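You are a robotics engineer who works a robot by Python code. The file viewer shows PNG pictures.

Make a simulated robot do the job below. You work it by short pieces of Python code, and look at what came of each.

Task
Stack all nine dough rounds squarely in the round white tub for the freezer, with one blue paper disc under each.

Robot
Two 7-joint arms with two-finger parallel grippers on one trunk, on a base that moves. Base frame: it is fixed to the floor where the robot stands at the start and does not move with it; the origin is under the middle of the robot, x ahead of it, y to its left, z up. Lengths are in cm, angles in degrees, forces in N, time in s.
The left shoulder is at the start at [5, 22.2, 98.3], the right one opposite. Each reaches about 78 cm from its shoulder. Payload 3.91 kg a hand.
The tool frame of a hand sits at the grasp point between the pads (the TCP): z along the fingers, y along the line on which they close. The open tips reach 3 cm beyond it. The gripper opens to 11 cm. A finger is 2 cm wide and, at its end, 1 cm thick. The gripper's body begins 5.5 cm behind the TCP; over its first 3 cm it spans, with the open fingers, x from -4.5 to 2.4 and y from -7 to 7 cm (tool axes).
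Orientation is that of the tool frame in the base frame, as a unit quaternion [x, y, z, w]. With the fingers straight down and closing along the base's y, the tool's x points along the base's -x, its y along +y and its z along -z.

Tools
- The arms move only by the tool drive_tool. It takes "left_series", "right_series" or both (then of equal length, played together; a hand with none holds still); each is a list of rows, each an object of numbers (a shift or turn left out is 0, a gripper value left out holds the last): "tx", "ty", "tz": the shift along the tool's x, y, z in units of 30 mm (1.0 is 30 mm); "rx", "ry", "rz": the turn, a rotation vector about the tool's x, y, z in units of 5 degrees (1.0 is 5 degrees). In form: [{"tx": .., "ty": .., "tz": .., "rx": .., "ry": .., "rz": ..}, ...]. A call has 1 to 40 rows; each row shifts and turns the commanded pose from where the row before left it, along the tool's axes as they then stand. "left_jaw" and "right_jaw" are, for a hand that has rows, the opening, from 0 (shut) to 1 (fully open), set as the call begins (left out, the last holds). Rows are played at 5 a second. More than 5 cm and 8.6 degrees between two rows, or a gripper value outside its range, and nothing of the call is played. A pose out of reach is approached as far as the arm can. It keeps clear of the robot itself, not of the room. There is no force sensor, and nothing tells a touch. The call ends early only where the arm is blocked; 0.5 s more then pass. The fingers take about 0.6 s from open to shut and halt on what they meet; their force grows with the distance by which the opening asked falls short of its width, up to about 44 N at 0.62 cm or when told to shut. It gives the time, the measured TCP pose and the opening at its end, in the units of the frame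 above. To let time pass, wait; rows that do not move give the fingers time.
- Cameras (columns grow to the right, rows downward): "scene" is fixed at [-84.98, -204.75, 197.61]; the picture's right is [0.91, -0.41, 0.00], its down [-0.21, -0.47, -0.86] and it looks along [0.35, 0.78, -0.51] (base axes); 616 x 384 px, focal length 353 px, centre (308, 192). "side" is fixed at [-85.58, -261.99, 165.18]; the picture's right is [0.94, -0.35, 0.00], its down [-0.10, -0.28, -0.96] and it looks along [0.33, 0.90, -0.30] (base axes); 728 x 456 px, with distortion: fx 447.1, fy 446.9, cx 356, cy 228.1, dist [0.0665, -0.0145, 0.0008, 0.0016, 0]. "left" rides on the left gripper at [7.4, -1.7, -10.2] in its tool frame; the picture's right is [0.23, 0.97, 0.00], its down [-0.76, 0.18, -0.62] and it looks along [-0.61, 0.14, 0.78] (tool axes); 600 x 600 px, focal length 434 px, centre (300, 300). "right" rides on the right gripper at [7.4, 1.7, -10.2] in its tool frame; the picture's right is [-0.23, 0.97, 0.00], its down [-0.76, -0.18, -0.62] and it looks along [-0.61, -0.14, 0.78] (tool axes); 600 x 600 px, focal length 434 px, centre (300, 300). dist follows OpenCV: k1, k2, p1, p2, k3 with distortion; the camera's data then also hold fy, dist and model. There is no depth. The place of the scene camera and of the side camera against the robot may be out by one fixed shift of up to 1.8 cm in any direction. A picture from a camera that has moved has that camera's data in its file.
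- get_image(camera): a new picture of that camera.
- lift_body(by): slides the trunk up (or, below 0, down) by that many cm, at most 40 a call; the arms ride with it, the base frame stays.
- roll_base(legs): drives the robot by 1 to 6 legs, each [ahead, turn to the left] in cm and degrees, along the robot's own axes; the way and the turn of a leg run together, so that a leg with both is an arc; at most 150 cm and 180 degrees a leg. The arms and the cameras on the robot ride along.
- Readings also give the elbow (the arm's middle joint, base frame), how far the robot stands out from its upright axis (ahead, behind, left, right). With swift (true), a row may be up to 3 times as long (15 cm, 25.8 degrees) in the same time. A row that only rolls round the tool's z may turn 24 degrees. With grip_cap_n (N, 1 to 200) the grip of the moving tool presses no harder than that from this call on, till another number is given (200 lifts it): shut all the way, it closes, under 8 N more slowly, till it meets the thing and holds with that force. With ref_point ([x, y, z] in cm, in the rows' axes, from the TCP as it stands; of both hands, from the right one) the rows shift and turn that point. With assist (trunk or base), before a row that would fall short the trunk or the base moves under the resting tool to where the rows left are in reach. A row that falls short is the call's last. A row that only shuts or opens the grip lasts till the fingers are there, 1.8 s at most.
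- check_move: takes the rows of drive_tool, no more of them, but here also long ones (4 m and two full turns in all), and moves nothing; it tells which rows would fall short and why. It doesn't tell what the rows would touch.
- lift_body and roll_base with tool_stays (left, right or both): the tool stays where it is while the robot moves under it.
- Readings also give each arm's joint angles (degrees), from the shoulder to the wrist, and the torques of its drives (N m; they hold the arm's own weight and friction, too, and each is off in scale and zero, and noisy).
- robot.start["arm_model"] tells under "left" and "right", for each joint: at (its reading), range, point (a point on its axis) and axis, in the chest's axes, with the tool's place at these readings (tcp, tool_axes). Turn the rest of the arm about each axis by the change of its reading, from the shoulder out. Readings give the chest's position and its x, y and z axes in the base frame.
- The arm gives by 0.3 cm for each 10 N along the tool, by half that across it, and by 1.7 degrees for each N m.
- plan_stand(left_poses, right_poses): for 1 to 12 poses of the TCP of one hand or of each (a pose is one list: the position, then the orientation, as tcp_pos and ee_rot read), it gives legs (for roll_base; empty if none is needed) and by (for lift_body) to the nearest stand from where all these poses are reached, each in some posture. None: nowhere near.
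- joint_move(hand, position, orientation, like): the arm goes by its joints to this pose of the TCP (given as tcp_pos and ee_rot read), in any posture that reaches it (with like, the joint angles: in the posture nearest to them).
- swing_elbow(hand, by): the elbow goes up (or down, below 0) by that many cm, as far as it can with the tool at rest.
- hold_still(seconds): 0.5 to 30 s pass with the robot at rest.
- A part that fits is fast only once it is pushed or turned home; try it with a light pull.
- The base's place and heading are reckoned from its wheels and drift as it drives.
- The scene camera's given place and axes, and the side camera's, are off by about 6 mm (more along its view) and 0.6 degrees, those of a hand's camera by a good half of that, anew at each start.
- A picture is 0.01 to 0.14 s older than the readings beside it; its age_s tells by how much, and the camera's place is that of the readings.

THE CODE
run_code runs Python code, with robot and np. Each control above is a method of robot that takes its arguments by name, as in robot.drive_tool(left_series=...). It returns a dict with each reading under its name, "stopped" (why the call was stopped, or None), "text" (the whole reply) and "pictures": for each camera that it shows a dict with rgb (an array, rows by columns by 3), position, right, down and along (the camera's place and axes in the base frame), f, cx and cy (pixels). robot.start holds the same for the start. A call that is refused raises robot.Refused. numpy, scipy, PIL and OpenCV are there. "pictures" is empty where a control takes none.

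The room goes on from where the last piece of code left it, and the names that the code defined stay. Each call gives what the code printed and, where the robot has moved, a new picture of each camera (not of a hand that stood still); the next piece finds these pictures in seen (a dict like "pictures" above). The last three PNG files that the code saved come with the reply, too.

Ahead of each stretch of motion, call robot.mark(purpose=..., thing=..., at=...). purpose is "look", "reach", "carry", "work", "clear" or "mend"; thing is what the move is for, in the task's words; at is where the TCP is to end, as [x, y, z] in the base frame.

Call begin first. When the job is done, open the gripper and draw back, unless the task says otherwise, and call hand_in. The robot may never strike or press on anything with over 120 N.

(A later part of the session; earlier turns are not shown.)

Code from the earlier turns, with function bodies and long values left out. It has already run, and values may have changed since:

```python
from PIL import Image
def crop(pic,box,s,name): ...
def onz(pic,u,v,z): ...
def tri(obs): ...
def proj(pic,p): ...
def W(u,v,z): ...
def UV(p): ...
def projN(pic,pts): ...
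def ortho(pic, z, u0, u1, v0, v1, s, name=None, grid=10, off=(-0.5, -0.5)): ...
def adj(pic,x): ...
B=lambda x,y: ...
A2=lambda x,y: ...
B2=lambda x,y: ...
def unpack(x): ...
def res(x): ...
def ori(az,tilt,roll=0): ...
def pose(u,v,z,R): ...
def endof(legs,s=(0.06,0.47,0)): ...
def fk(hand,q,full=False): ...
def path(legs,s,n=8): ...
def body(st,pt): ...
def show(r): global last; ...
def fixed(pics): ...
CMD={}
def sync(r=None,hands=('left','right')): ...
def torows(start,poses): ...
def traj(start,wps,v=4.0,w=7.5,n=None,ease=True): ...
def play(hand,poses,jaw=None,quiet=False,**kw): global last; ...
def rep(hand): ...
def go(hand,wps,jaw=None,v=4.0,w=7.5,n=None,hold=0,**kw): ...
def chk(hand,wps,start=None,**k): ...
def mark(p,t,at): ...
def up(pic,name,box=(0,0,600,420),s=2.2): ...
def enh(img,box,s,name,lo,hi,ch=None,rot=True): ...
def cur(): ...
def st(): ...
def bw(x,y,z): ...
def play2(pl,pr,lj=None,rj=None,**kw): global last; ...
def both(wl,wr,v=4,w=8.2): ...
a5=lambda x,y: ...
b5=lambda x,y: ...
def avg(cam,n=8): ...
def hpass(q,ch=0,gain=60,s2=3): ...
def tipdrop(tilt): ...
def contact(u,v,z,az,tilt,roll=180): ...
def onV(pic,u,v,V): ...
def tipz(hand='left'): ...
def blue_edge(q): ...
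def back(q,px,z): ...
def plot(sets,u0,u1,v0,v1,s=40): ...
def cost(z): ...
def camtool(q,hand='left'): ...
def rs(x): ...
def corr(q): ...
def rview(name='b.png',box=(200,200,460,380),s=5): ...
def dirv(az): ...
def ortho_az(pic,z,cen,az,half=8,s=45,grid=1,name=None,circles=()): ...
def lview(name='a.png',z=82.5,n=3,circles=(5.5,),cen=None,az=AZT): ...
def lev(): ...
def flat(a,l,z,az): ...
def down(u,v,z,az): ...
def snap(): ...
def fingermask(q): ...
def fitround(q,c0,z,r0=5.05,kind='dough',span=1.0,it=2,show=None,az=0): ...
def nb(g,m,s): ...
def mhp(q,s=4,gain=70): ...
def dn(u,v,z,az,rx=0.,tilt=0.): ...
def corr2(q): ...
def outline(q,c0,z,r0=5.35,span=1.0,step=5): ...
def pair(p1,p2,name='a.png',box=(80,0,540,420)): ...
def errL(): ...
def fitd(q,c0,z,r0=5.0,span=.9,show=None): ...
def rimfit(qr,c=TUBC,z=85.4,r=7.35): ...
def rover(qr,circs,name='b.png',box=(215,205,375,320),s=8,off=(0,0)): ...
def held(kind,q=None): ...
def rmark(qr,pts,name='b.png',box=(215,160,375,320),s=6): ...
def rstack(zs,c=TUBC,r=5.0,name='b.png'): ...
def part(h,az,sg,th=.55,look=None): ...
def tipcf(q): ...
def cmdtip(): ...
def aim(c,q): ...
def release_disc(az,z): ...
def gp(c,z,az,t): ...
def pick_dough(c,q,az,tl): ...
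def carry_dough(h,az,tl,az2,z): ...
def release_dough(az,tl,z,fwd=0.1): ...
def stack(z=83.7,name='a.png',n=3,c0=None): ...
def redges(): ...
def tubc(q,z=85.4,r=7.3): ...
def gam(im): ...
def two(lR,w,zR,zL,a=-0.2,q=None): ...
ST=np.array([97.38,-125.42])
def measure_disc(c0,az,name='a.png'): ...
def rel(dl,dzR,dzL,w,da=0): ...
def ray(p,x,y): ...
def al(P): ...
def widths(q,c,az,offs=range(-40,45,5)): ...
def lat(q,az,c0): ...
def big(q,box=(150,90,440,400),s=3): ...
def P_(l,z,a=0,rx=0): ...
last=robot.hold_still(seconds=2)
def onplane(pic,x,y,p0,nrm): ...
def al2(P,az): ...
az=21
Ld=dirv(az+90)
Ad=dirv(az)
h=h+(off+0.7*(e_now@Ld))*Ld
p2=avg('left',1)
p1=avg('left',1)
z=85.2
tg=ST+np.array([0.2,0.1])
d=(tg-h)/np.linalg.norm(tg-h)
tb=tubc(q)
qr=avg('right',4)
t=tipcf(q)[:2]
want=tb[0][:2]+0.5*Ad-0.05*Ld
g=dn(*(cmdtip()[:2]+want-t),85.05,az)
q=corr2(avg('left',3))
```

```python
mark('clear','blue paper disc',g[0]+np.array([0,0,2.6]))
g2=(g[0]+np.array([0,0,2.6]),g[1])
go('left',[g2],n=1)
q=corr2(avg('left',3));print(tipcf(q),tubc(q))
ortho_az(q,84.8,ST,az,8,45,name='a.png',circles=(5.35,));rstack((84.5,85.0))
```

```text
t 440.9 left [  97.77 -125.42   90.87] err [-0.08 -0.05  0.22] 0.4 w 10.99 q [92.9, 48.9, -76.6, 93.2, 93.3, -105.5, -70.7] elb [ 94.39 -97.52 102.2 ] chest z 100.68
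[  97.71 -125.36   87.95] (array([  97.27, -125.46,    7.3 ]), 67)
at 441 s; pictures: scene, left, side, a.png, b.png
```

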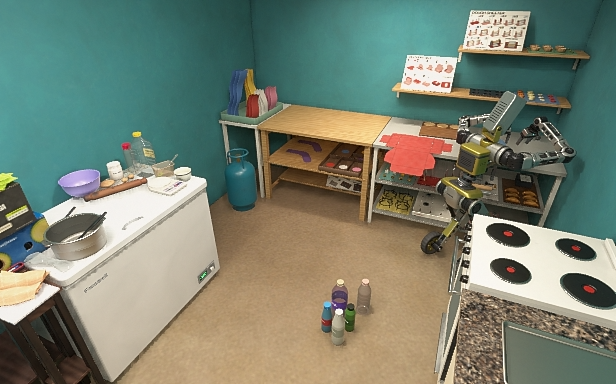

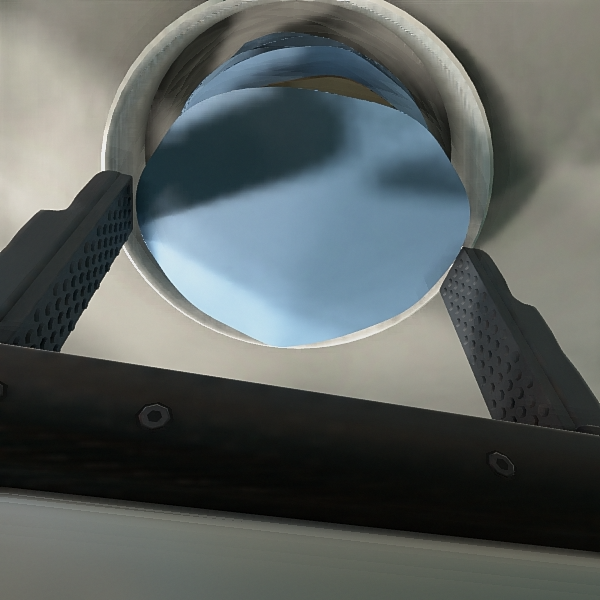

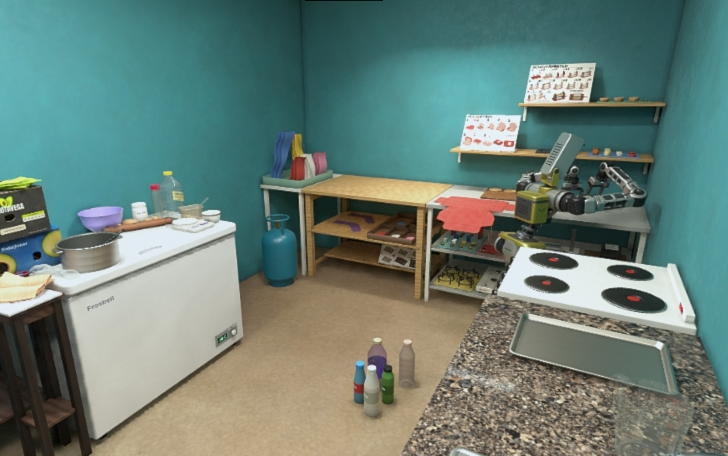

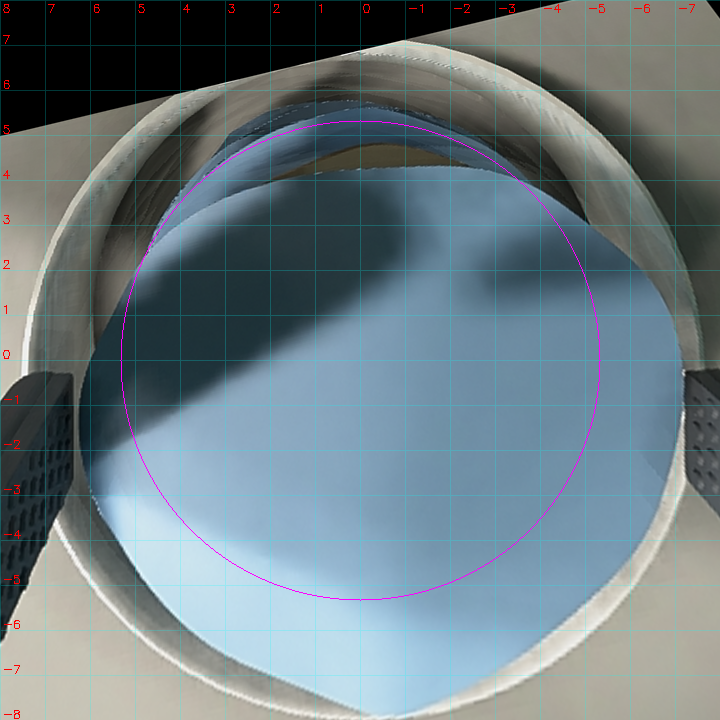

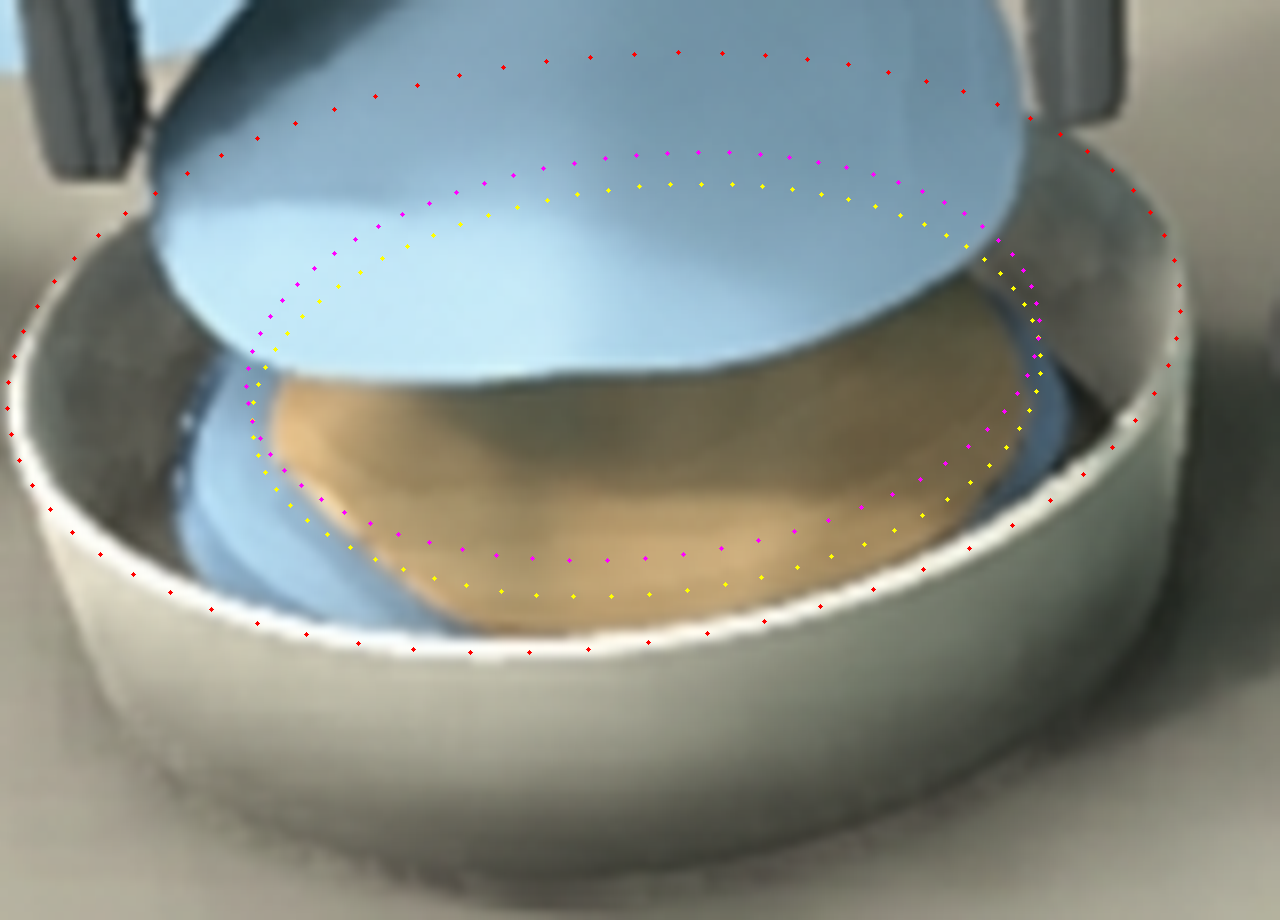

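```python
tb=tubc(q);t=tipcf(q)[:2]
p=cmdtip()[:2]+(tb[0][:2]-0.15*Ad-0.03*Ld-t)
mark('mend','blue paper disc',dn(*(p+1.75*Ad),84.45,az)[0])
go('left',[dn(*p,85.5,az),dn(*p,84.55,az)],n=3,quiet=True)
qa=corr2(avg('left',2));rstack((84.5,85.0),name='c.png')
go('left',[dn(*(p+1.75*Ad),84.4,az)],n=3)
qb=corr2(avg('left',2));print(tipcf(qa),tipcf(qb),tubc(qb))
Image.fromarray(np.hstack([ortho_az(x,84.9,tb[0][:2],az,8,45,circles=(5.35,)) for x in (qa,qb)])).save('a.png')
rstack((84.5,85.0))
```

```text
t 442.9 left [  98.8  -125.     87.66] err [-0.12 -0.06  0.26] 0.6 w 10.99 q [90.5, 50.7, -79.5, 93.4, 91.4, -101.0, -72.9] elb [ 95.1  -97.05 101.49] chest z 100.65
[  97.07 -125.63   84.99] [  98.7  -124.87   84.85] (array([  97.4 , -125.34,    7.38]), 44)
at 443 s; pictures: scene, left, side, c.png, a.png, b.png
```

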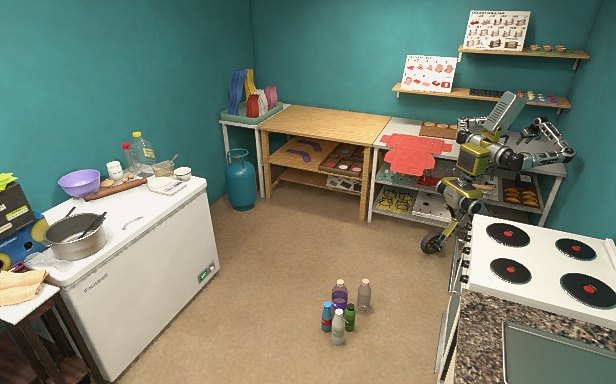

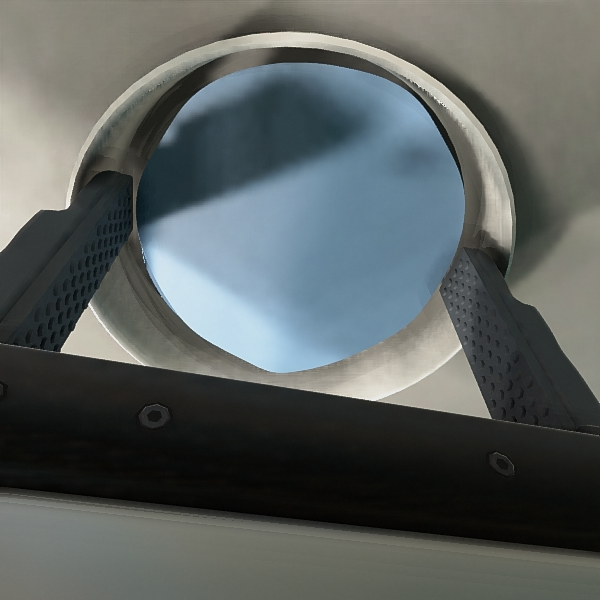

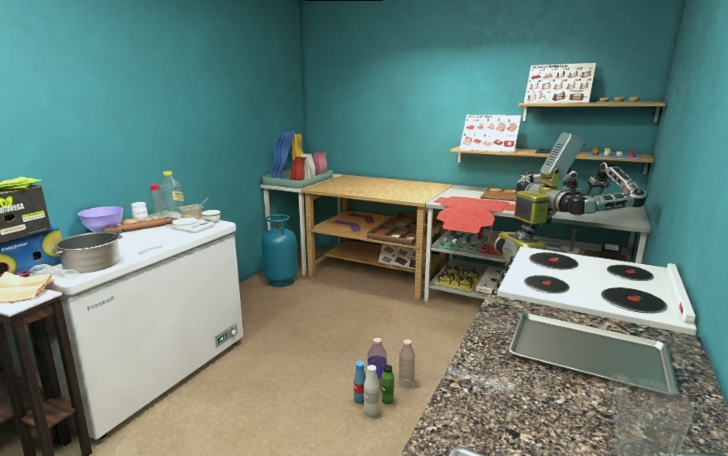

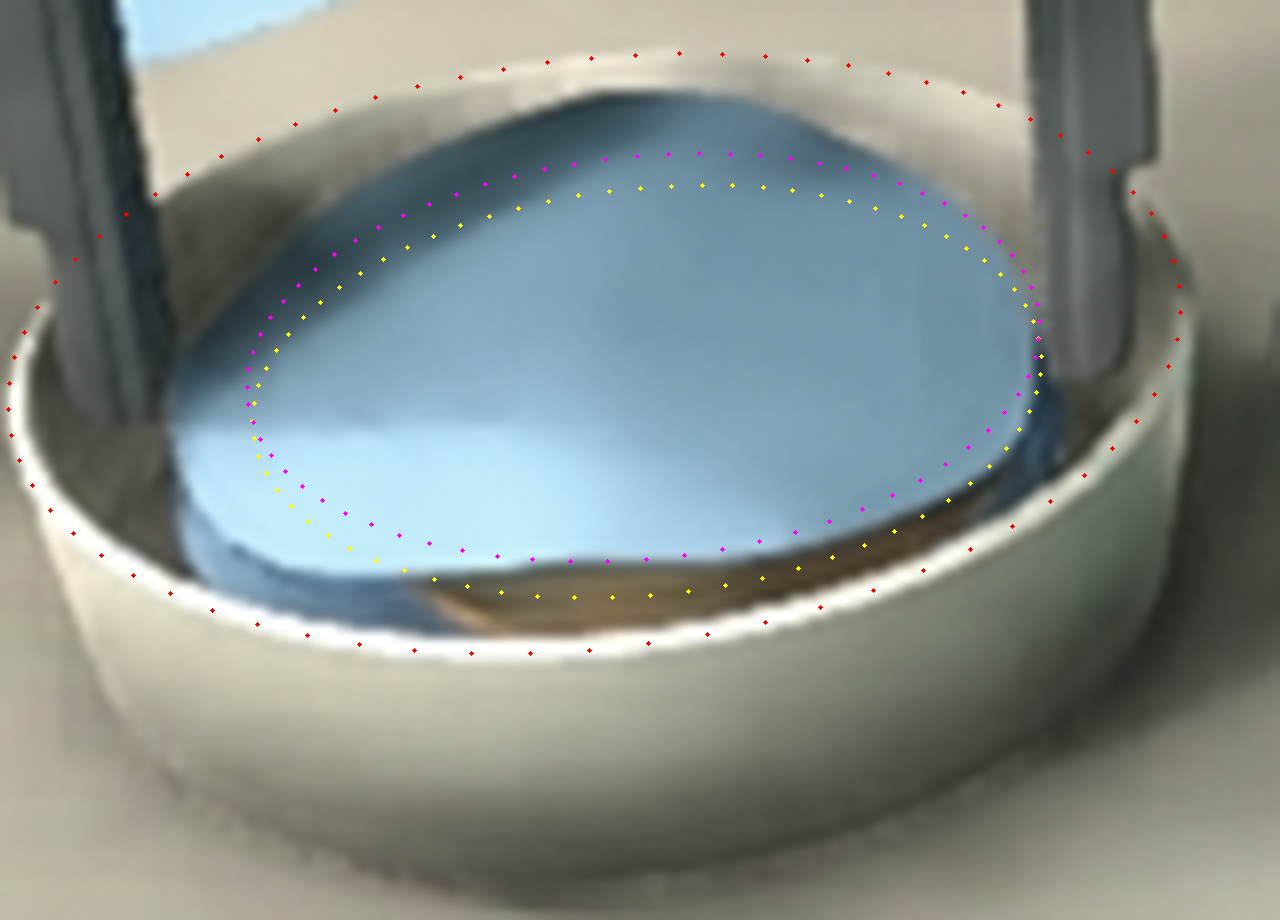

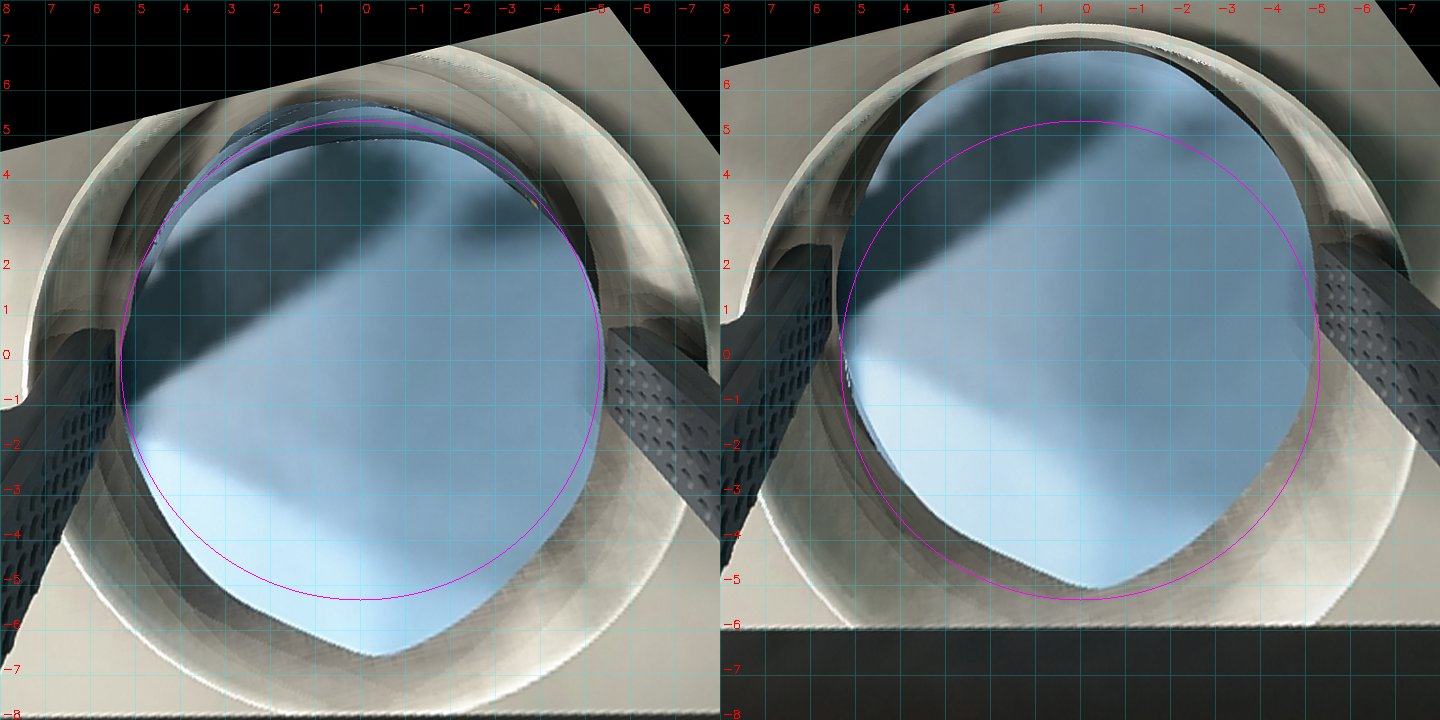

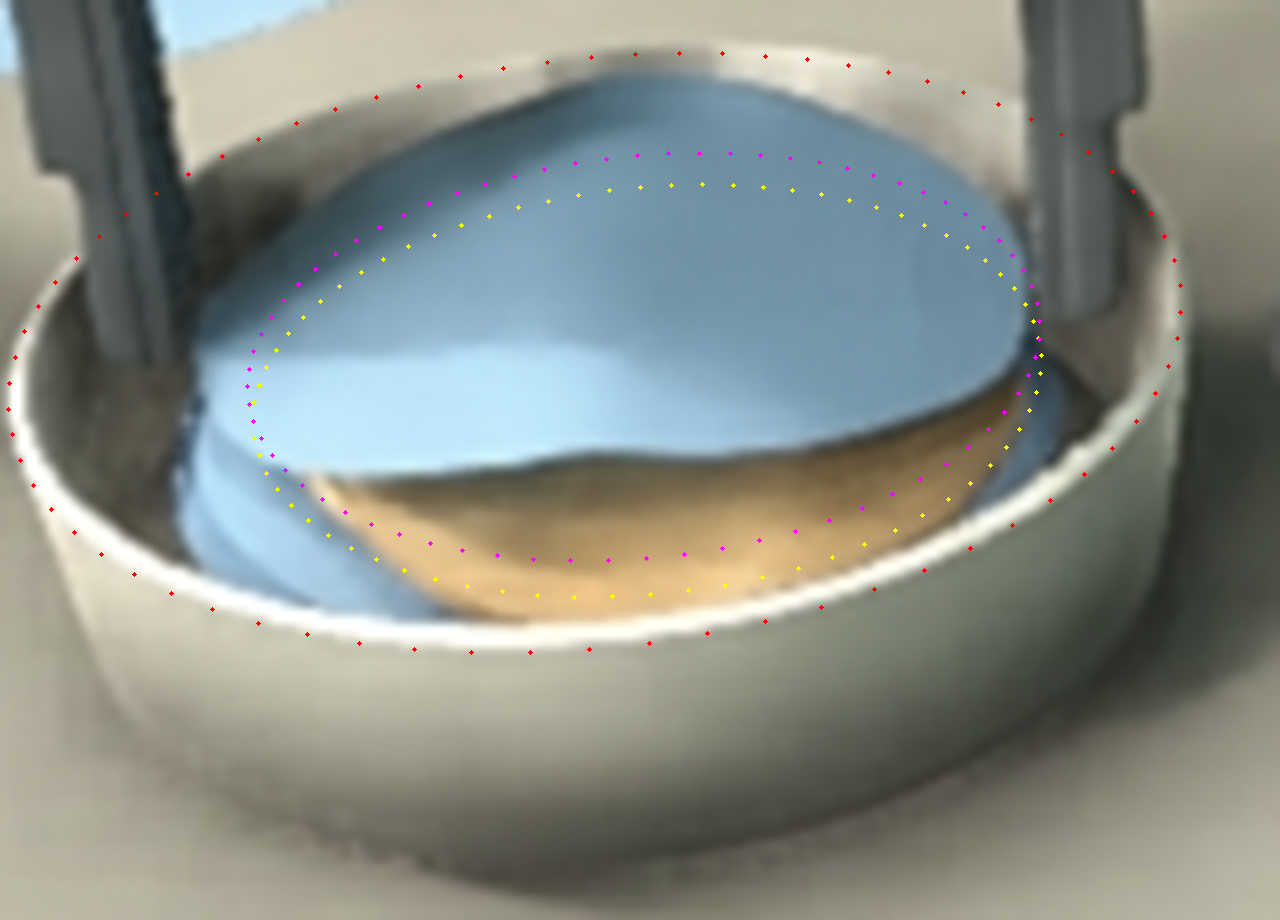

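```python
tb=tubc(qb);t=tipcf(qb)[:2];print(tb)
p=cmdtip()[:2]+(tb[0][:2]+0.1*Ad-0.0*Ld-t)
g=dn(*p,84.7,az)
go('left',[g],n=2,jaw=0.86,quiet=True)
go('left',[g],n=1,jaw=1.0,hold=2)
q=corr2(avg('left',2));print(tipcf(q),tubc(q))
ortho_az(q,84.9,tb[0][:2],az,8,45,circles=(5.35,),name='a.png')
rstack((84.5,85.0))
```

```text
(array([  97.4 , -125.34,    7.38]), 44)
t 444.9 left [  97.66 -125.49   87.86] err [-0.03 -0.12  0.16] 0.4 w 10.97 q [90.7, 50.0, -79.1, 95.2, 91.9, -101.4, -70.4] elb [ 94.88 -97.23 101.28] chest z 100.65
[  97.58 -125.34   85.01] (array([  97.47, -125.35,    7.31]), 45)
at 445 s; pictures: scene, left, side, a.png, b.png
```

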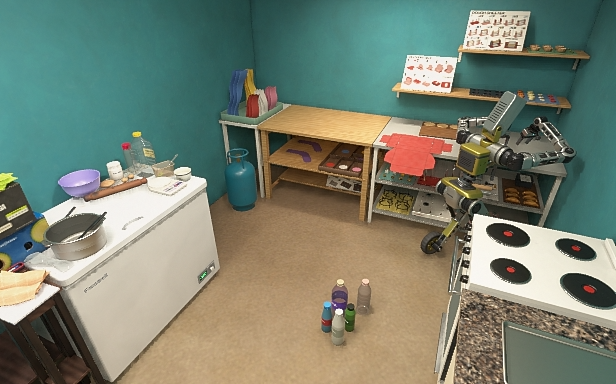

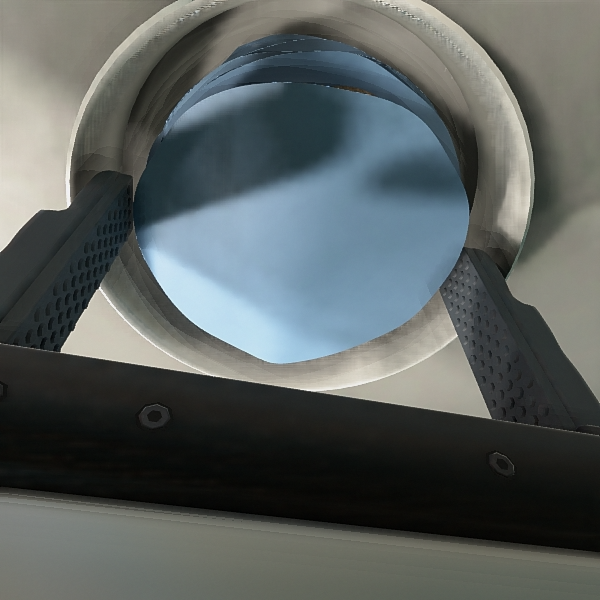

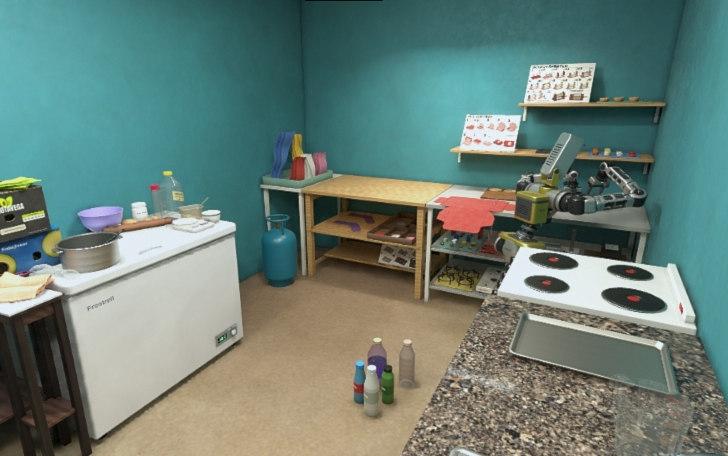

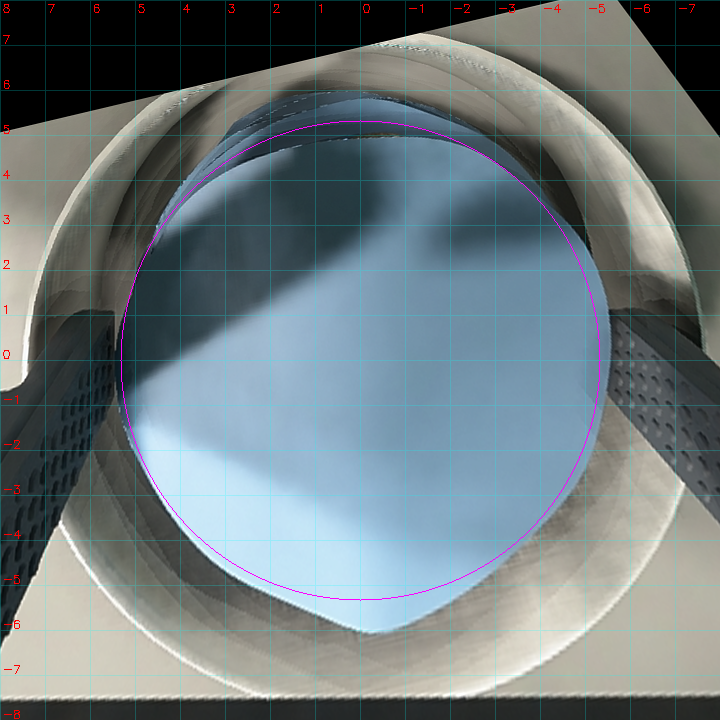

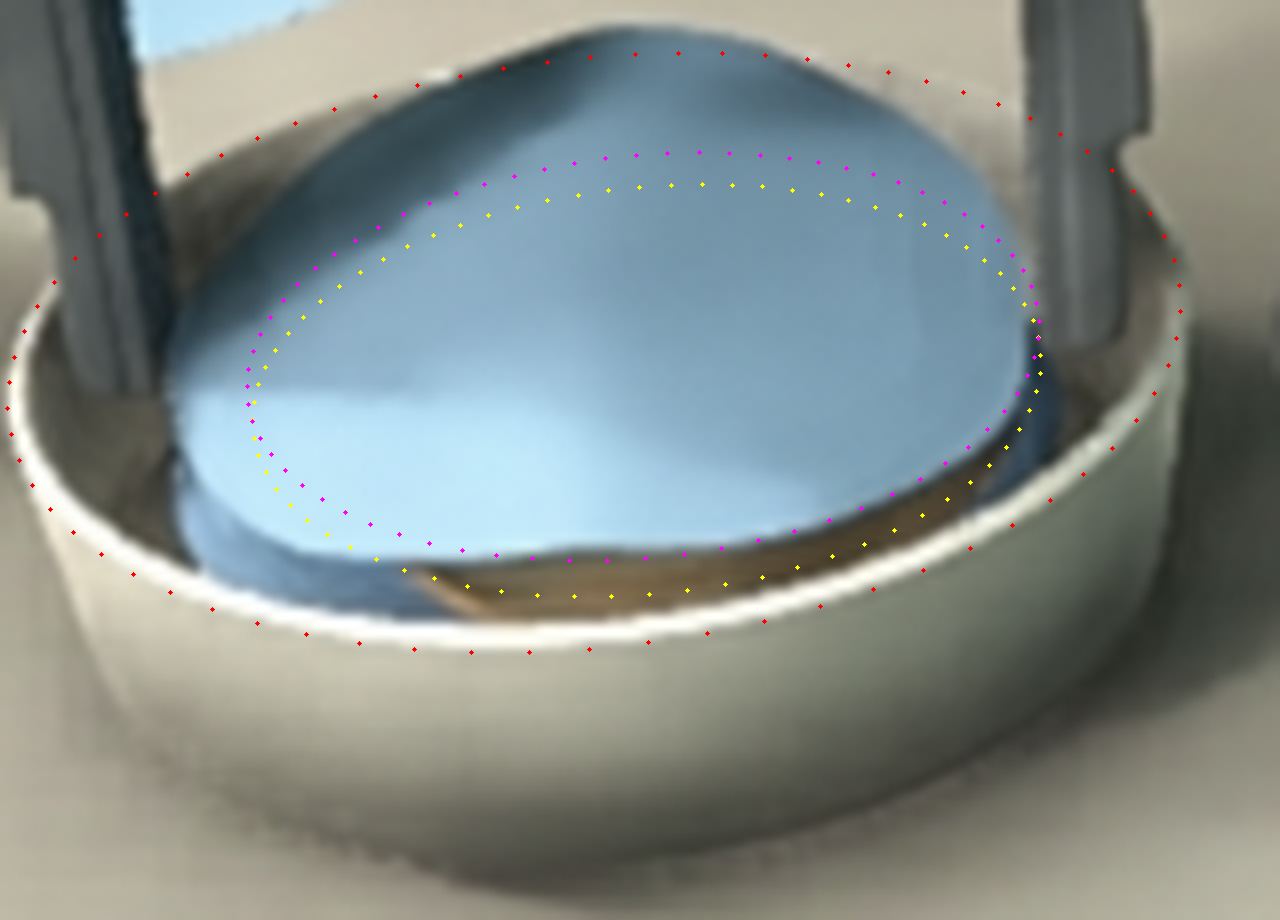

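```python
Rr=CMD['right'][1];print('right z',UV(Rr.apply([0,0,1])),'x',UV(Rr.apply([1,0,0])),UV(CMD['right'][0]))
tb=tubc(q)[0][:2];print(tb)
azr,tr=18,52
kp=tb-2.6*dirv(21)
pre=contact(*(kp-3.0*dirv(azr)),88.6,azr,tr,0);pin=contact(*kp,84.6,azr,tr,0)
mid=contact(*(kp-11*dirv(azr)),93,azr,42,0)
chk('right',[mid,pre,pin])
print(last['right_joint angles'],UV(last['right_elbow']))
for nm,P in(('pin',pin),):
    for nm2,v in dict(cam=[7.4,1.7,-10.2],top=[-4.5,0,-5.5],top2=[-4.5,0,-8.5],low=[2.4,0,-5.5]).items():
        u=UV(P[0]+P[1].apply(v));print(nm2,((u[:2]-tb)@dirv(21)).round(1),u[2].round(1))
```

```text
right z [ 0.34  0.25 -0.91] x [-0.73 -0.54 -0.42] [  73.54 -138.46  101.12]
[  97.47 -125.35]
every row is in reach
[97.8, 27.0, -64.4, 105.6, 104.3, -90.8, 3.6] [  46.7  -158.75  105.21]
cam -16.8 87.7
top -5.9 94.2
top2 -8.3 96.0
low -10.1 88.7
at 445 s; pictures: scene, side
```

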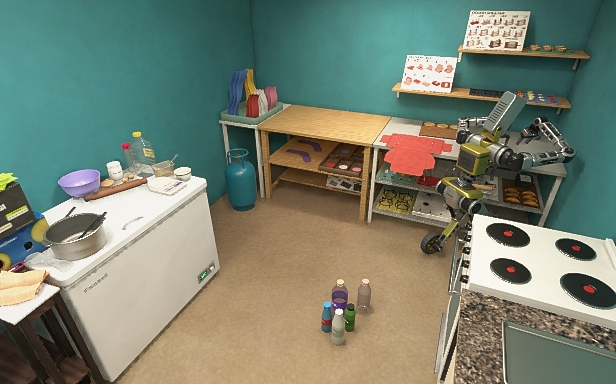

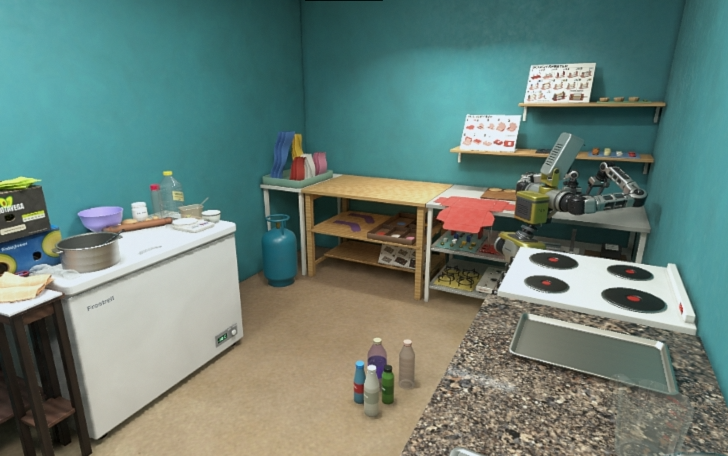

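```python
RPARK=CMD['right']
kp=tb-3.1*dirv(21)
pre=contact(*(kp-3.2*dirv(azr)),88.3,azr,tr,0);pin=contact(*kp,84.6,azr,tr,0)
mark('mend','blue paper disc',pin[0])
go('right',[mid,pre],jaw=0.0,v=3.5)
qr=avg('right',2)
go('right',[contact(*(kp-0.6*dirv(azr)),86.3,azr,tr,0),pin],v=1.3)
q=corr2(avg('left',2));ortho_az(q,84.9,tb,az,8,45,circles=(5.35,),name='a.png')
Image.fromarray(np.hstack([qr['rgb'][::-1,::-1],avg('right',2)['rgb'][::-1,::-1]])).save('b.png')
```

```text
t 447.0 right [  89.88 -127.93   90.53] err [ 0.01  0.06 -0.4 ] 0.1 w 2.64 q [84.0, 6.6, -80.3, 99.8, 56.0, -56.0, 38.1] elb [  55.51 -153.02   97.33] chest z 100.21
t 448.8 right [  92.87 -126.77   86.9 ] err [-0.04  0.22 -0.33] 0.2 w 0.01 q [80.4, 1.2, -83.0, 91.2, 52.7, -51.9, 35.8] elb [  57.54 -150.78   95.73] chest z 100.21
at 449 s; pictures: scene, right, side, a.png, b.png
```

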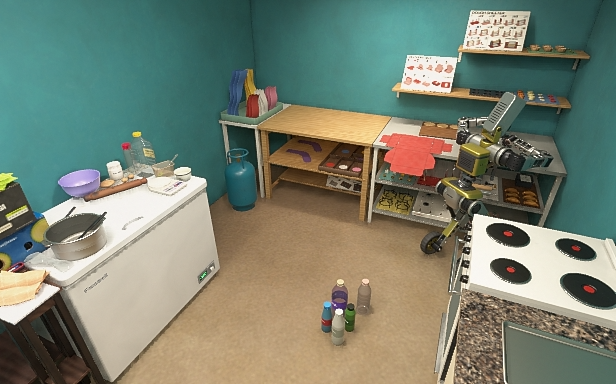

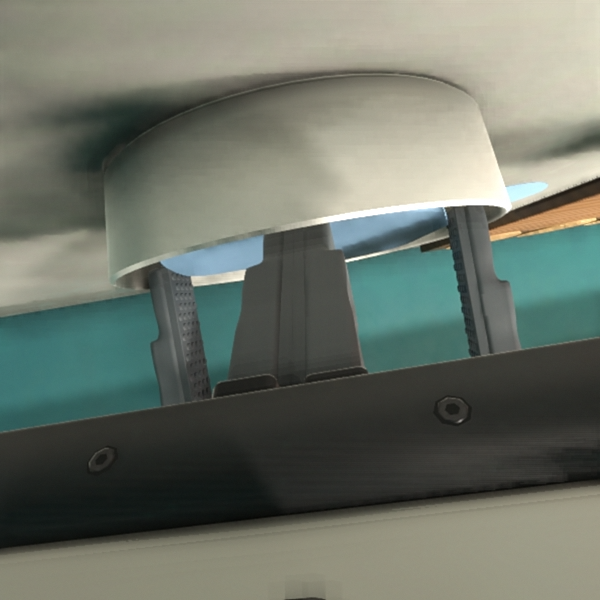

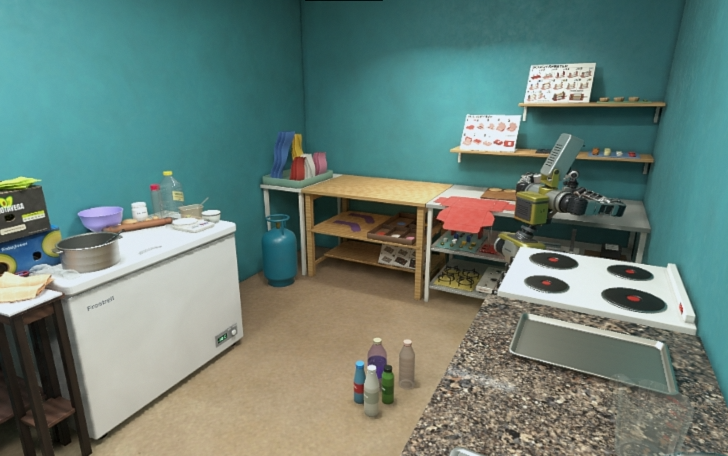

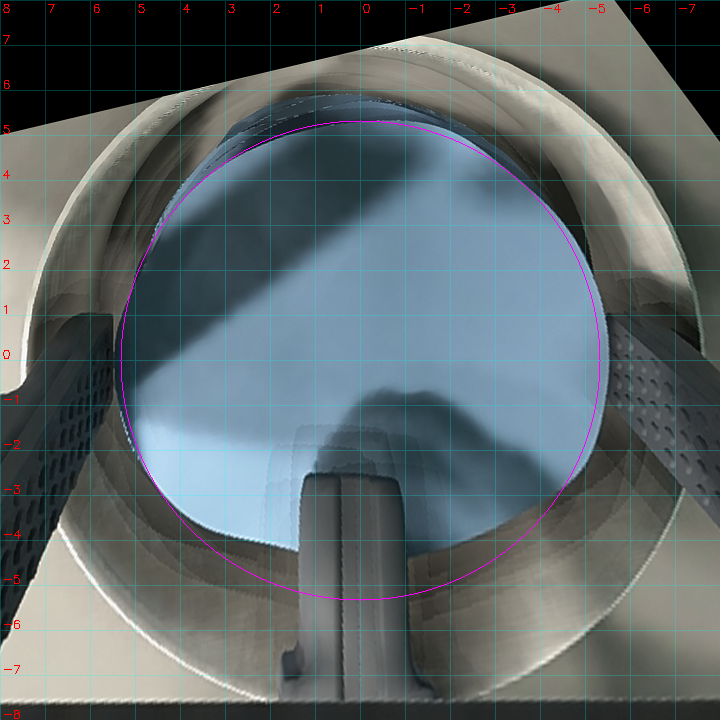

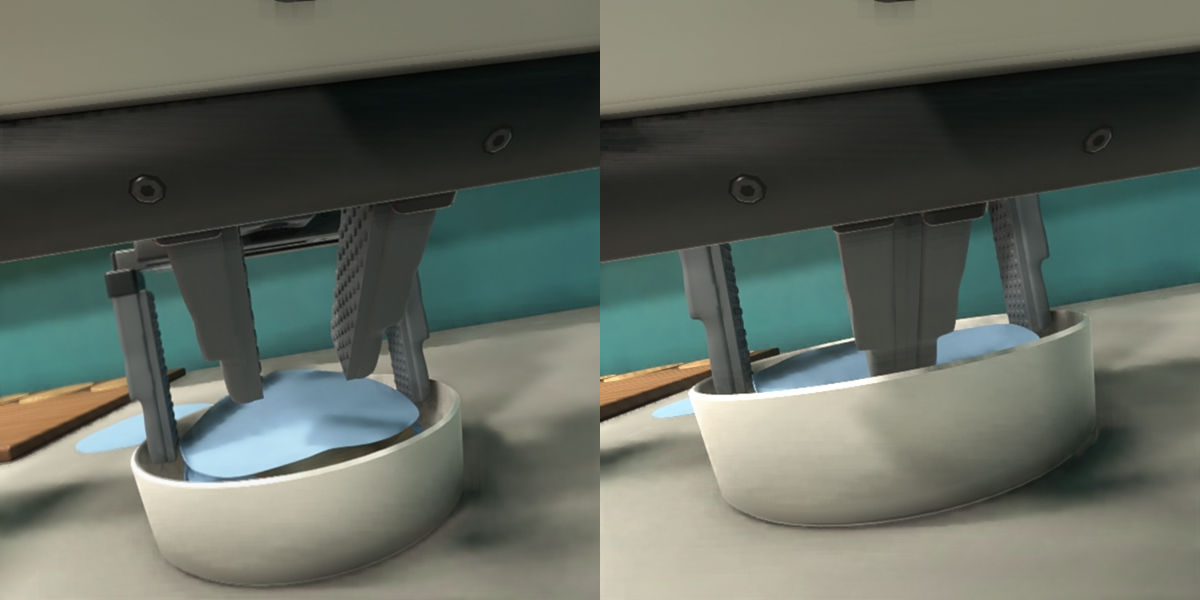

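```python
pl=cmdtip()[:2]
mark('clear','blue paper disc',dn(*(pl+1.0*Ad),88.0,az)[0])
go('left',[dn(*pl,86.2,az),dn(*(pl+1.0*Ad),88.0,az)],v=1.8)
q=corr2(avg('left',2));print(tubc(q));ortho_az(q,84.7,tb,az,8,45,circles=(5.35,),name='a.png')
Image.fromarray(avg('right',2)['rgb'][::-1,::-1]).save('b.png')
```

```text
t 449.7 left [  98.64 -125.1    91.25] err [ 0.01 -0.08  0.25] 0.4 w 10.97 q [94.1, 49.3, -77.7, 91.8, 93.6, -105.4, -72.6] elb [ 95.11 -97.45 102.66] chest z 100.67
(array([  97.52, -125.38,    7.33]), 71)
at 450 s; pictures: scene, left, side, a.png, b.png
```

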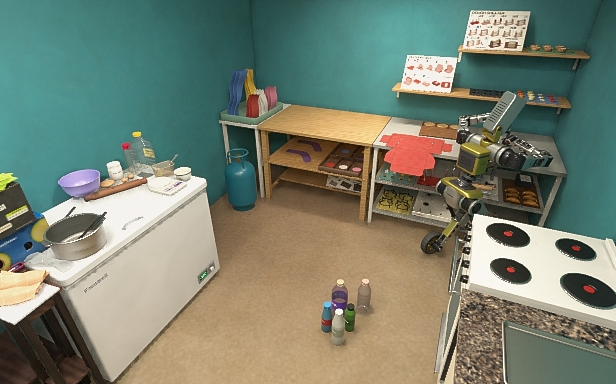

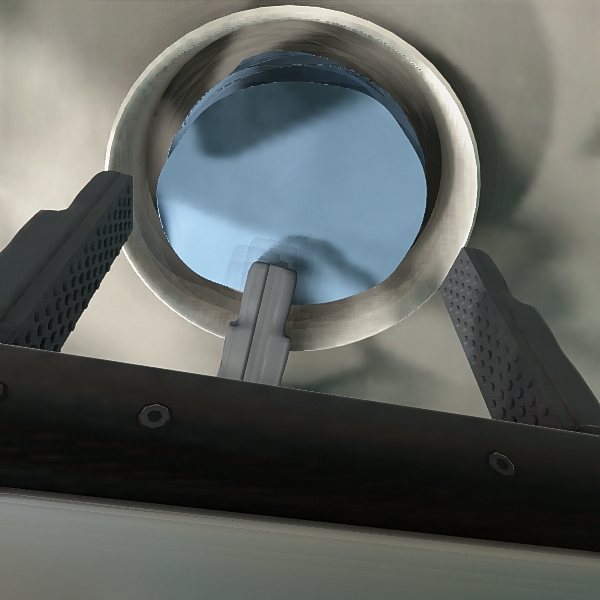

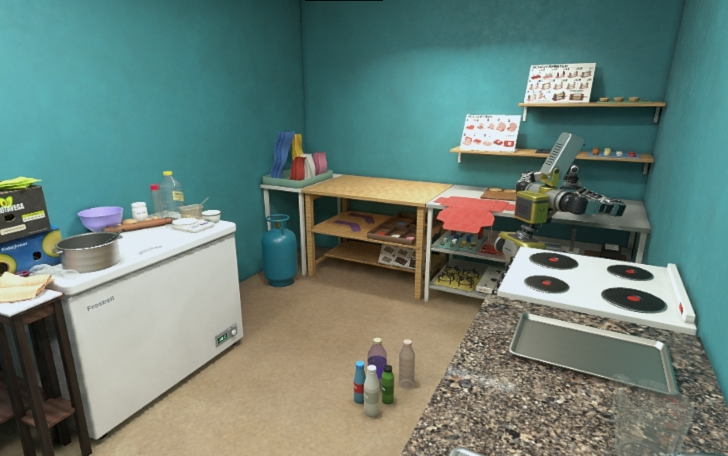

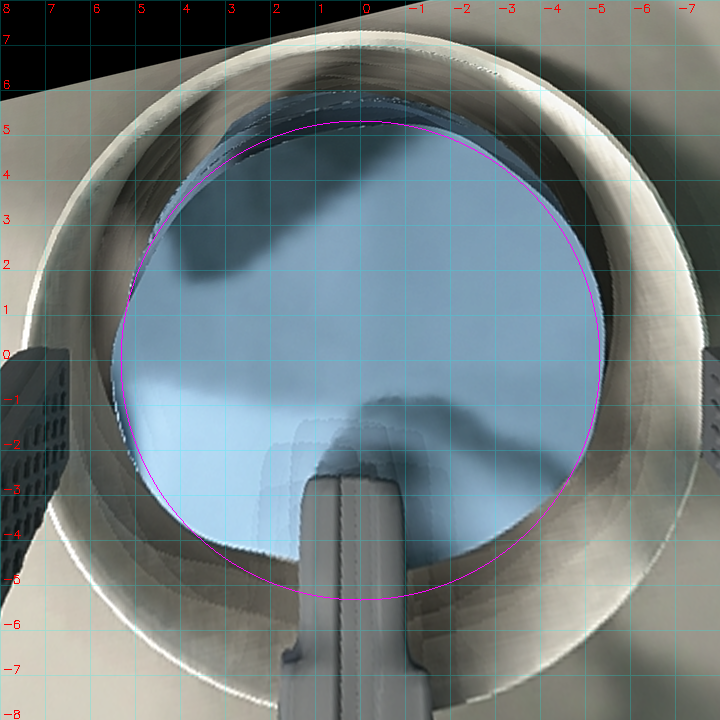

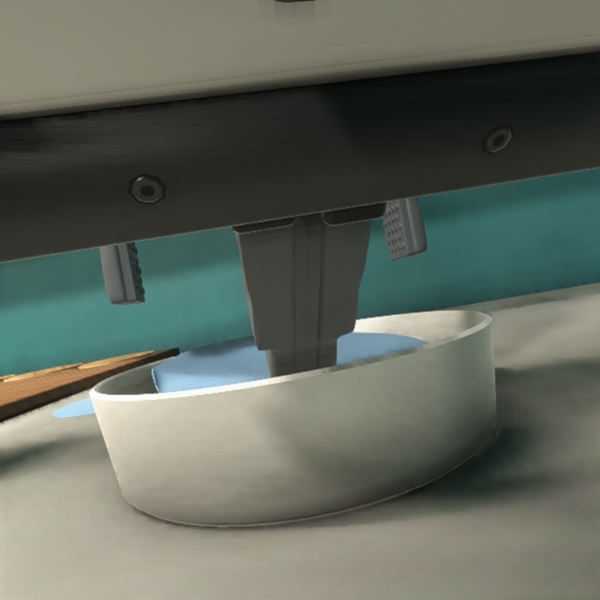

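```python
TUBC=np.array([97.55,-125.3]);ST=TUBC.copy()
c0=np.array([136.1,-91.7]);az7,tl=8,38
k0=c0-2.2*dirv(az7)
hv=contact(*(k0-0.5*dirv(az7)),85.6,az7,tl)
wl=[dn(106,-116,89.5,18,0,8),contact(*(k0-7*dirv(az7)+np.array([0,-3])),88,az7+2,tl-4),hv]
chk('left',wl+[contact(*k0,83.3,az7,tl)])
mark('reach','dough round',contact(*k0,83.3,az7,tl)[0])
wr=[contact(*(kp-0.8*dirv(azr)),86.4,azr,tr,0),pre,mid,RPARK]
go('right',wr[:1],quiet=True)
pl_,pr_=both(wl,wr[1:],v=4,w=7.5)
play2(pl_,pr_,lj=0.3,rj=0.6)
q=corr2(avg('left',3));c,r_,n,_=fitround(q,c0,83.5,span=1.4,show='a.png',az=az7);print(c,r_,n,tipcf(q))
rstack((84.6,85.0))
```

```text
every row is in reach
t 453.4 left [132.36 -92.22  88.63] err [-0.02  0.    0.05] 0.2 w 3.23 q [88.6, 69.1, -78.8, 43.1, 65.7, -62.1, -152.2] elb [ 92.55 -87.95 100.76] chest z 100.62
t 453.4 right [  73.55 -138.26  100.82] err [ 0.01  0.21 -0.3 ] 0.0 w 6.62 q [97.9, 26.9, -64.5, 105.7, 104.4, -90.7, 3.9] elb [  46.5  -158.48  105.08] chest z 100.62
[136.23 -91.79] 5.012770814805653 64 [134.01 -91.95  86.36]
at 453 s; pictures: scene, right, left, side, a.png, b.png
```

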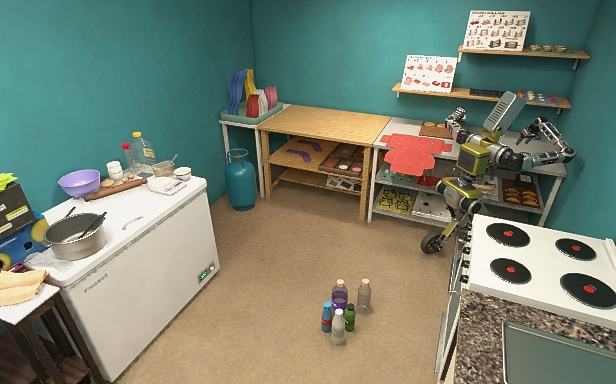

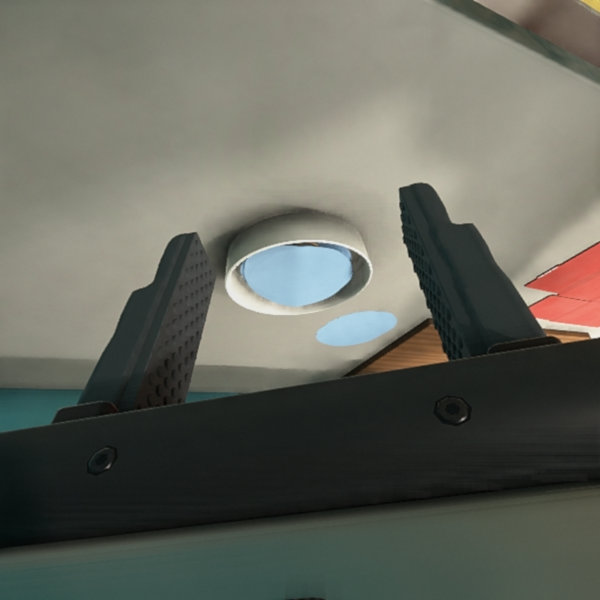

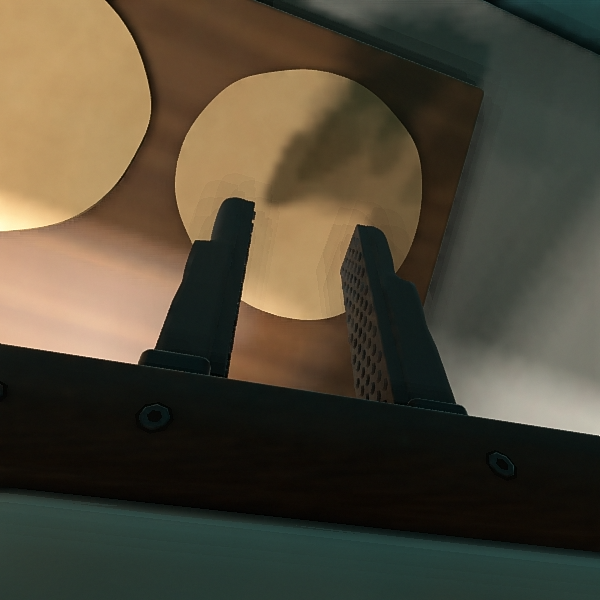

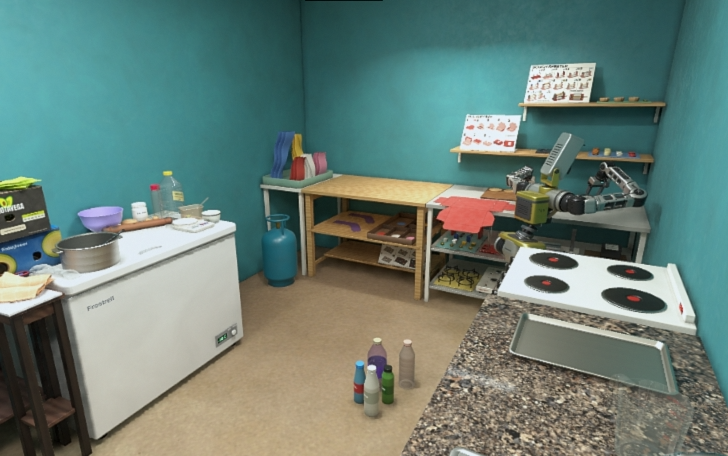

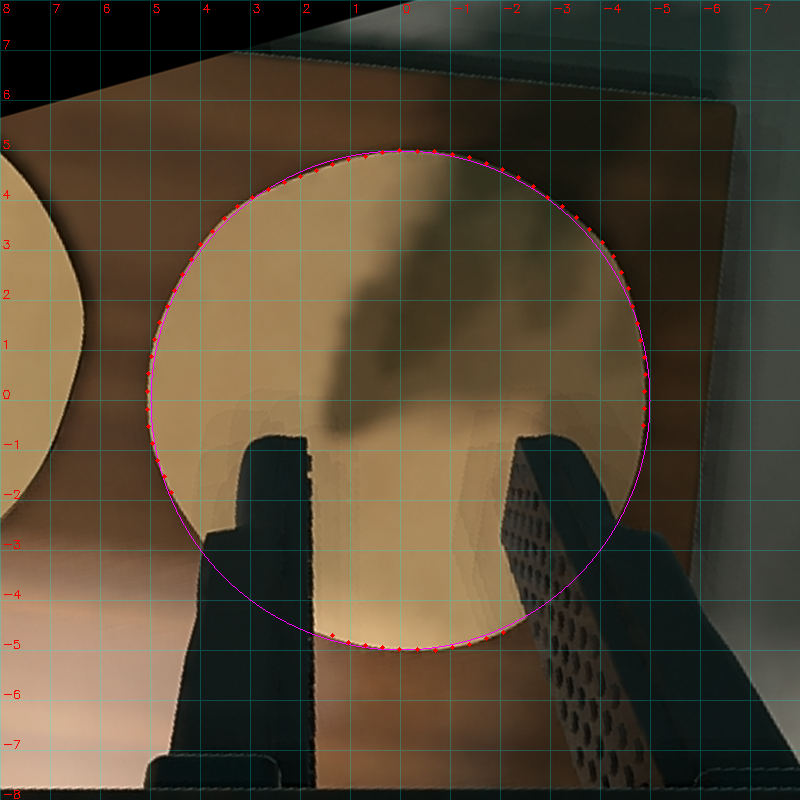

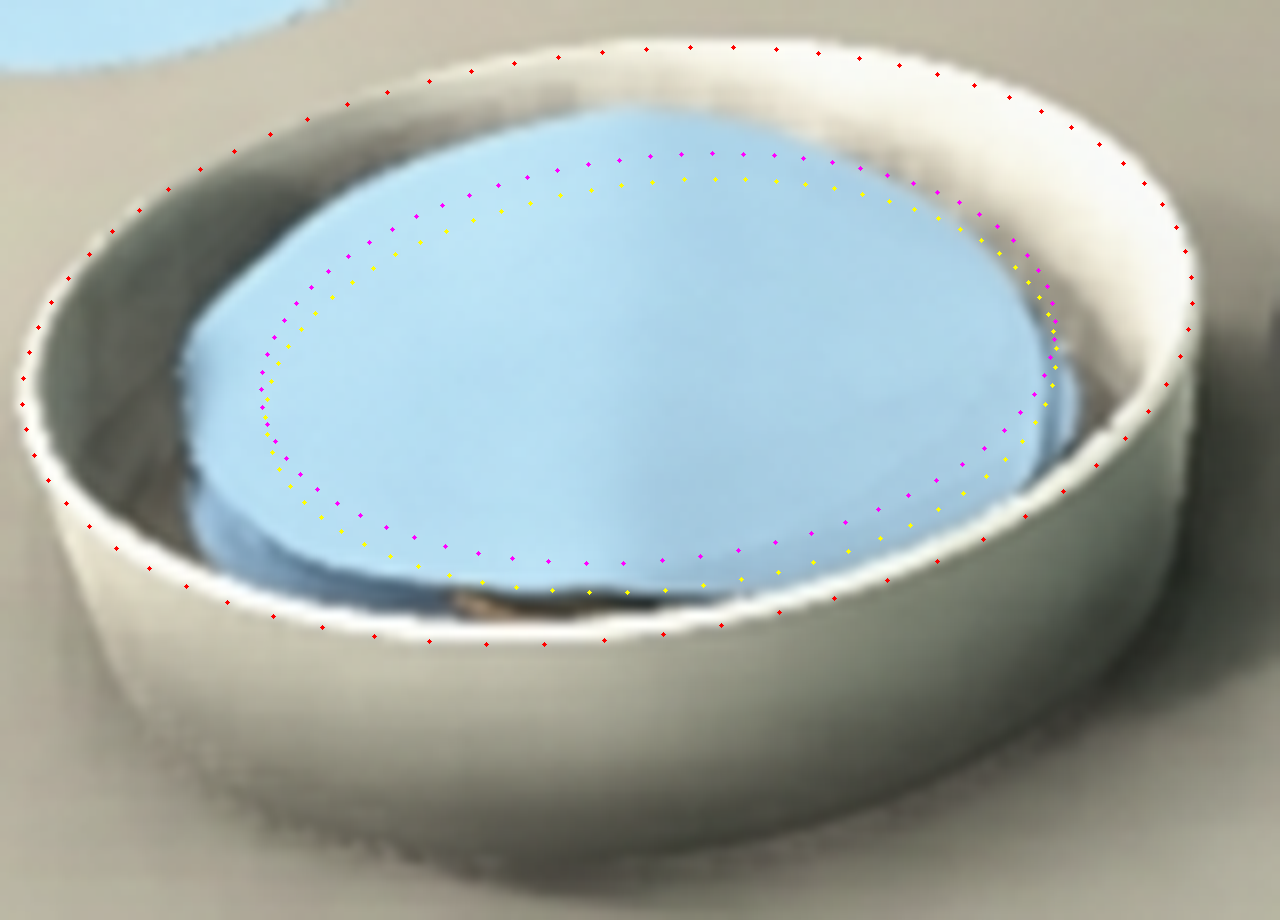

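```python
k=aim(c-2.0*dirv(az7),q)
kE=np.array([116.6,-88.6])
mark('work','dough round',contact(*kE,83.35,14,8)[0])
go('left',[contact(*k,84.3,az7,tl),contact(*k,83.35,az7,tl)],v=1.3)
q1=corr2(avg('left',1))
k1=k+np.array([-3.5,0.3])
go('left',[contact(*k1,83.35,az7+1,tl-4)],v=1.5)
q2=corr2(avg('left',1));print(fitround(q2,c+k1-k,83.5,span=1.8)[:3],c+k1-k)
pair(q1,q2)
```

```text
t 454.4 left [133.37 -92.16  86.59] err [-0.03  0.06  0.26] 0.4 w 3.24 q [85.9, 65.8, -78.2, 36.4, 67.2, -58.2, -154.6] elb [ 93.3  -89.31 100.  ] chest z 100.63
t 455.7 left [130.1  -92.06  86.61] err [-0.   -0.15  0.21] 0.4 w 3.23 q [85.2, 73.0, -78.1, 50.3, 66.8, -64.8, -147.9] elb [ 91.77 -85.79 100.52] chest z 100.62
(array([132.78, -91.66]), np.float64(4.95663692211107), 64) [132.73 -91.49]
at 456 s; pictures: scene, left, side, a.png
```

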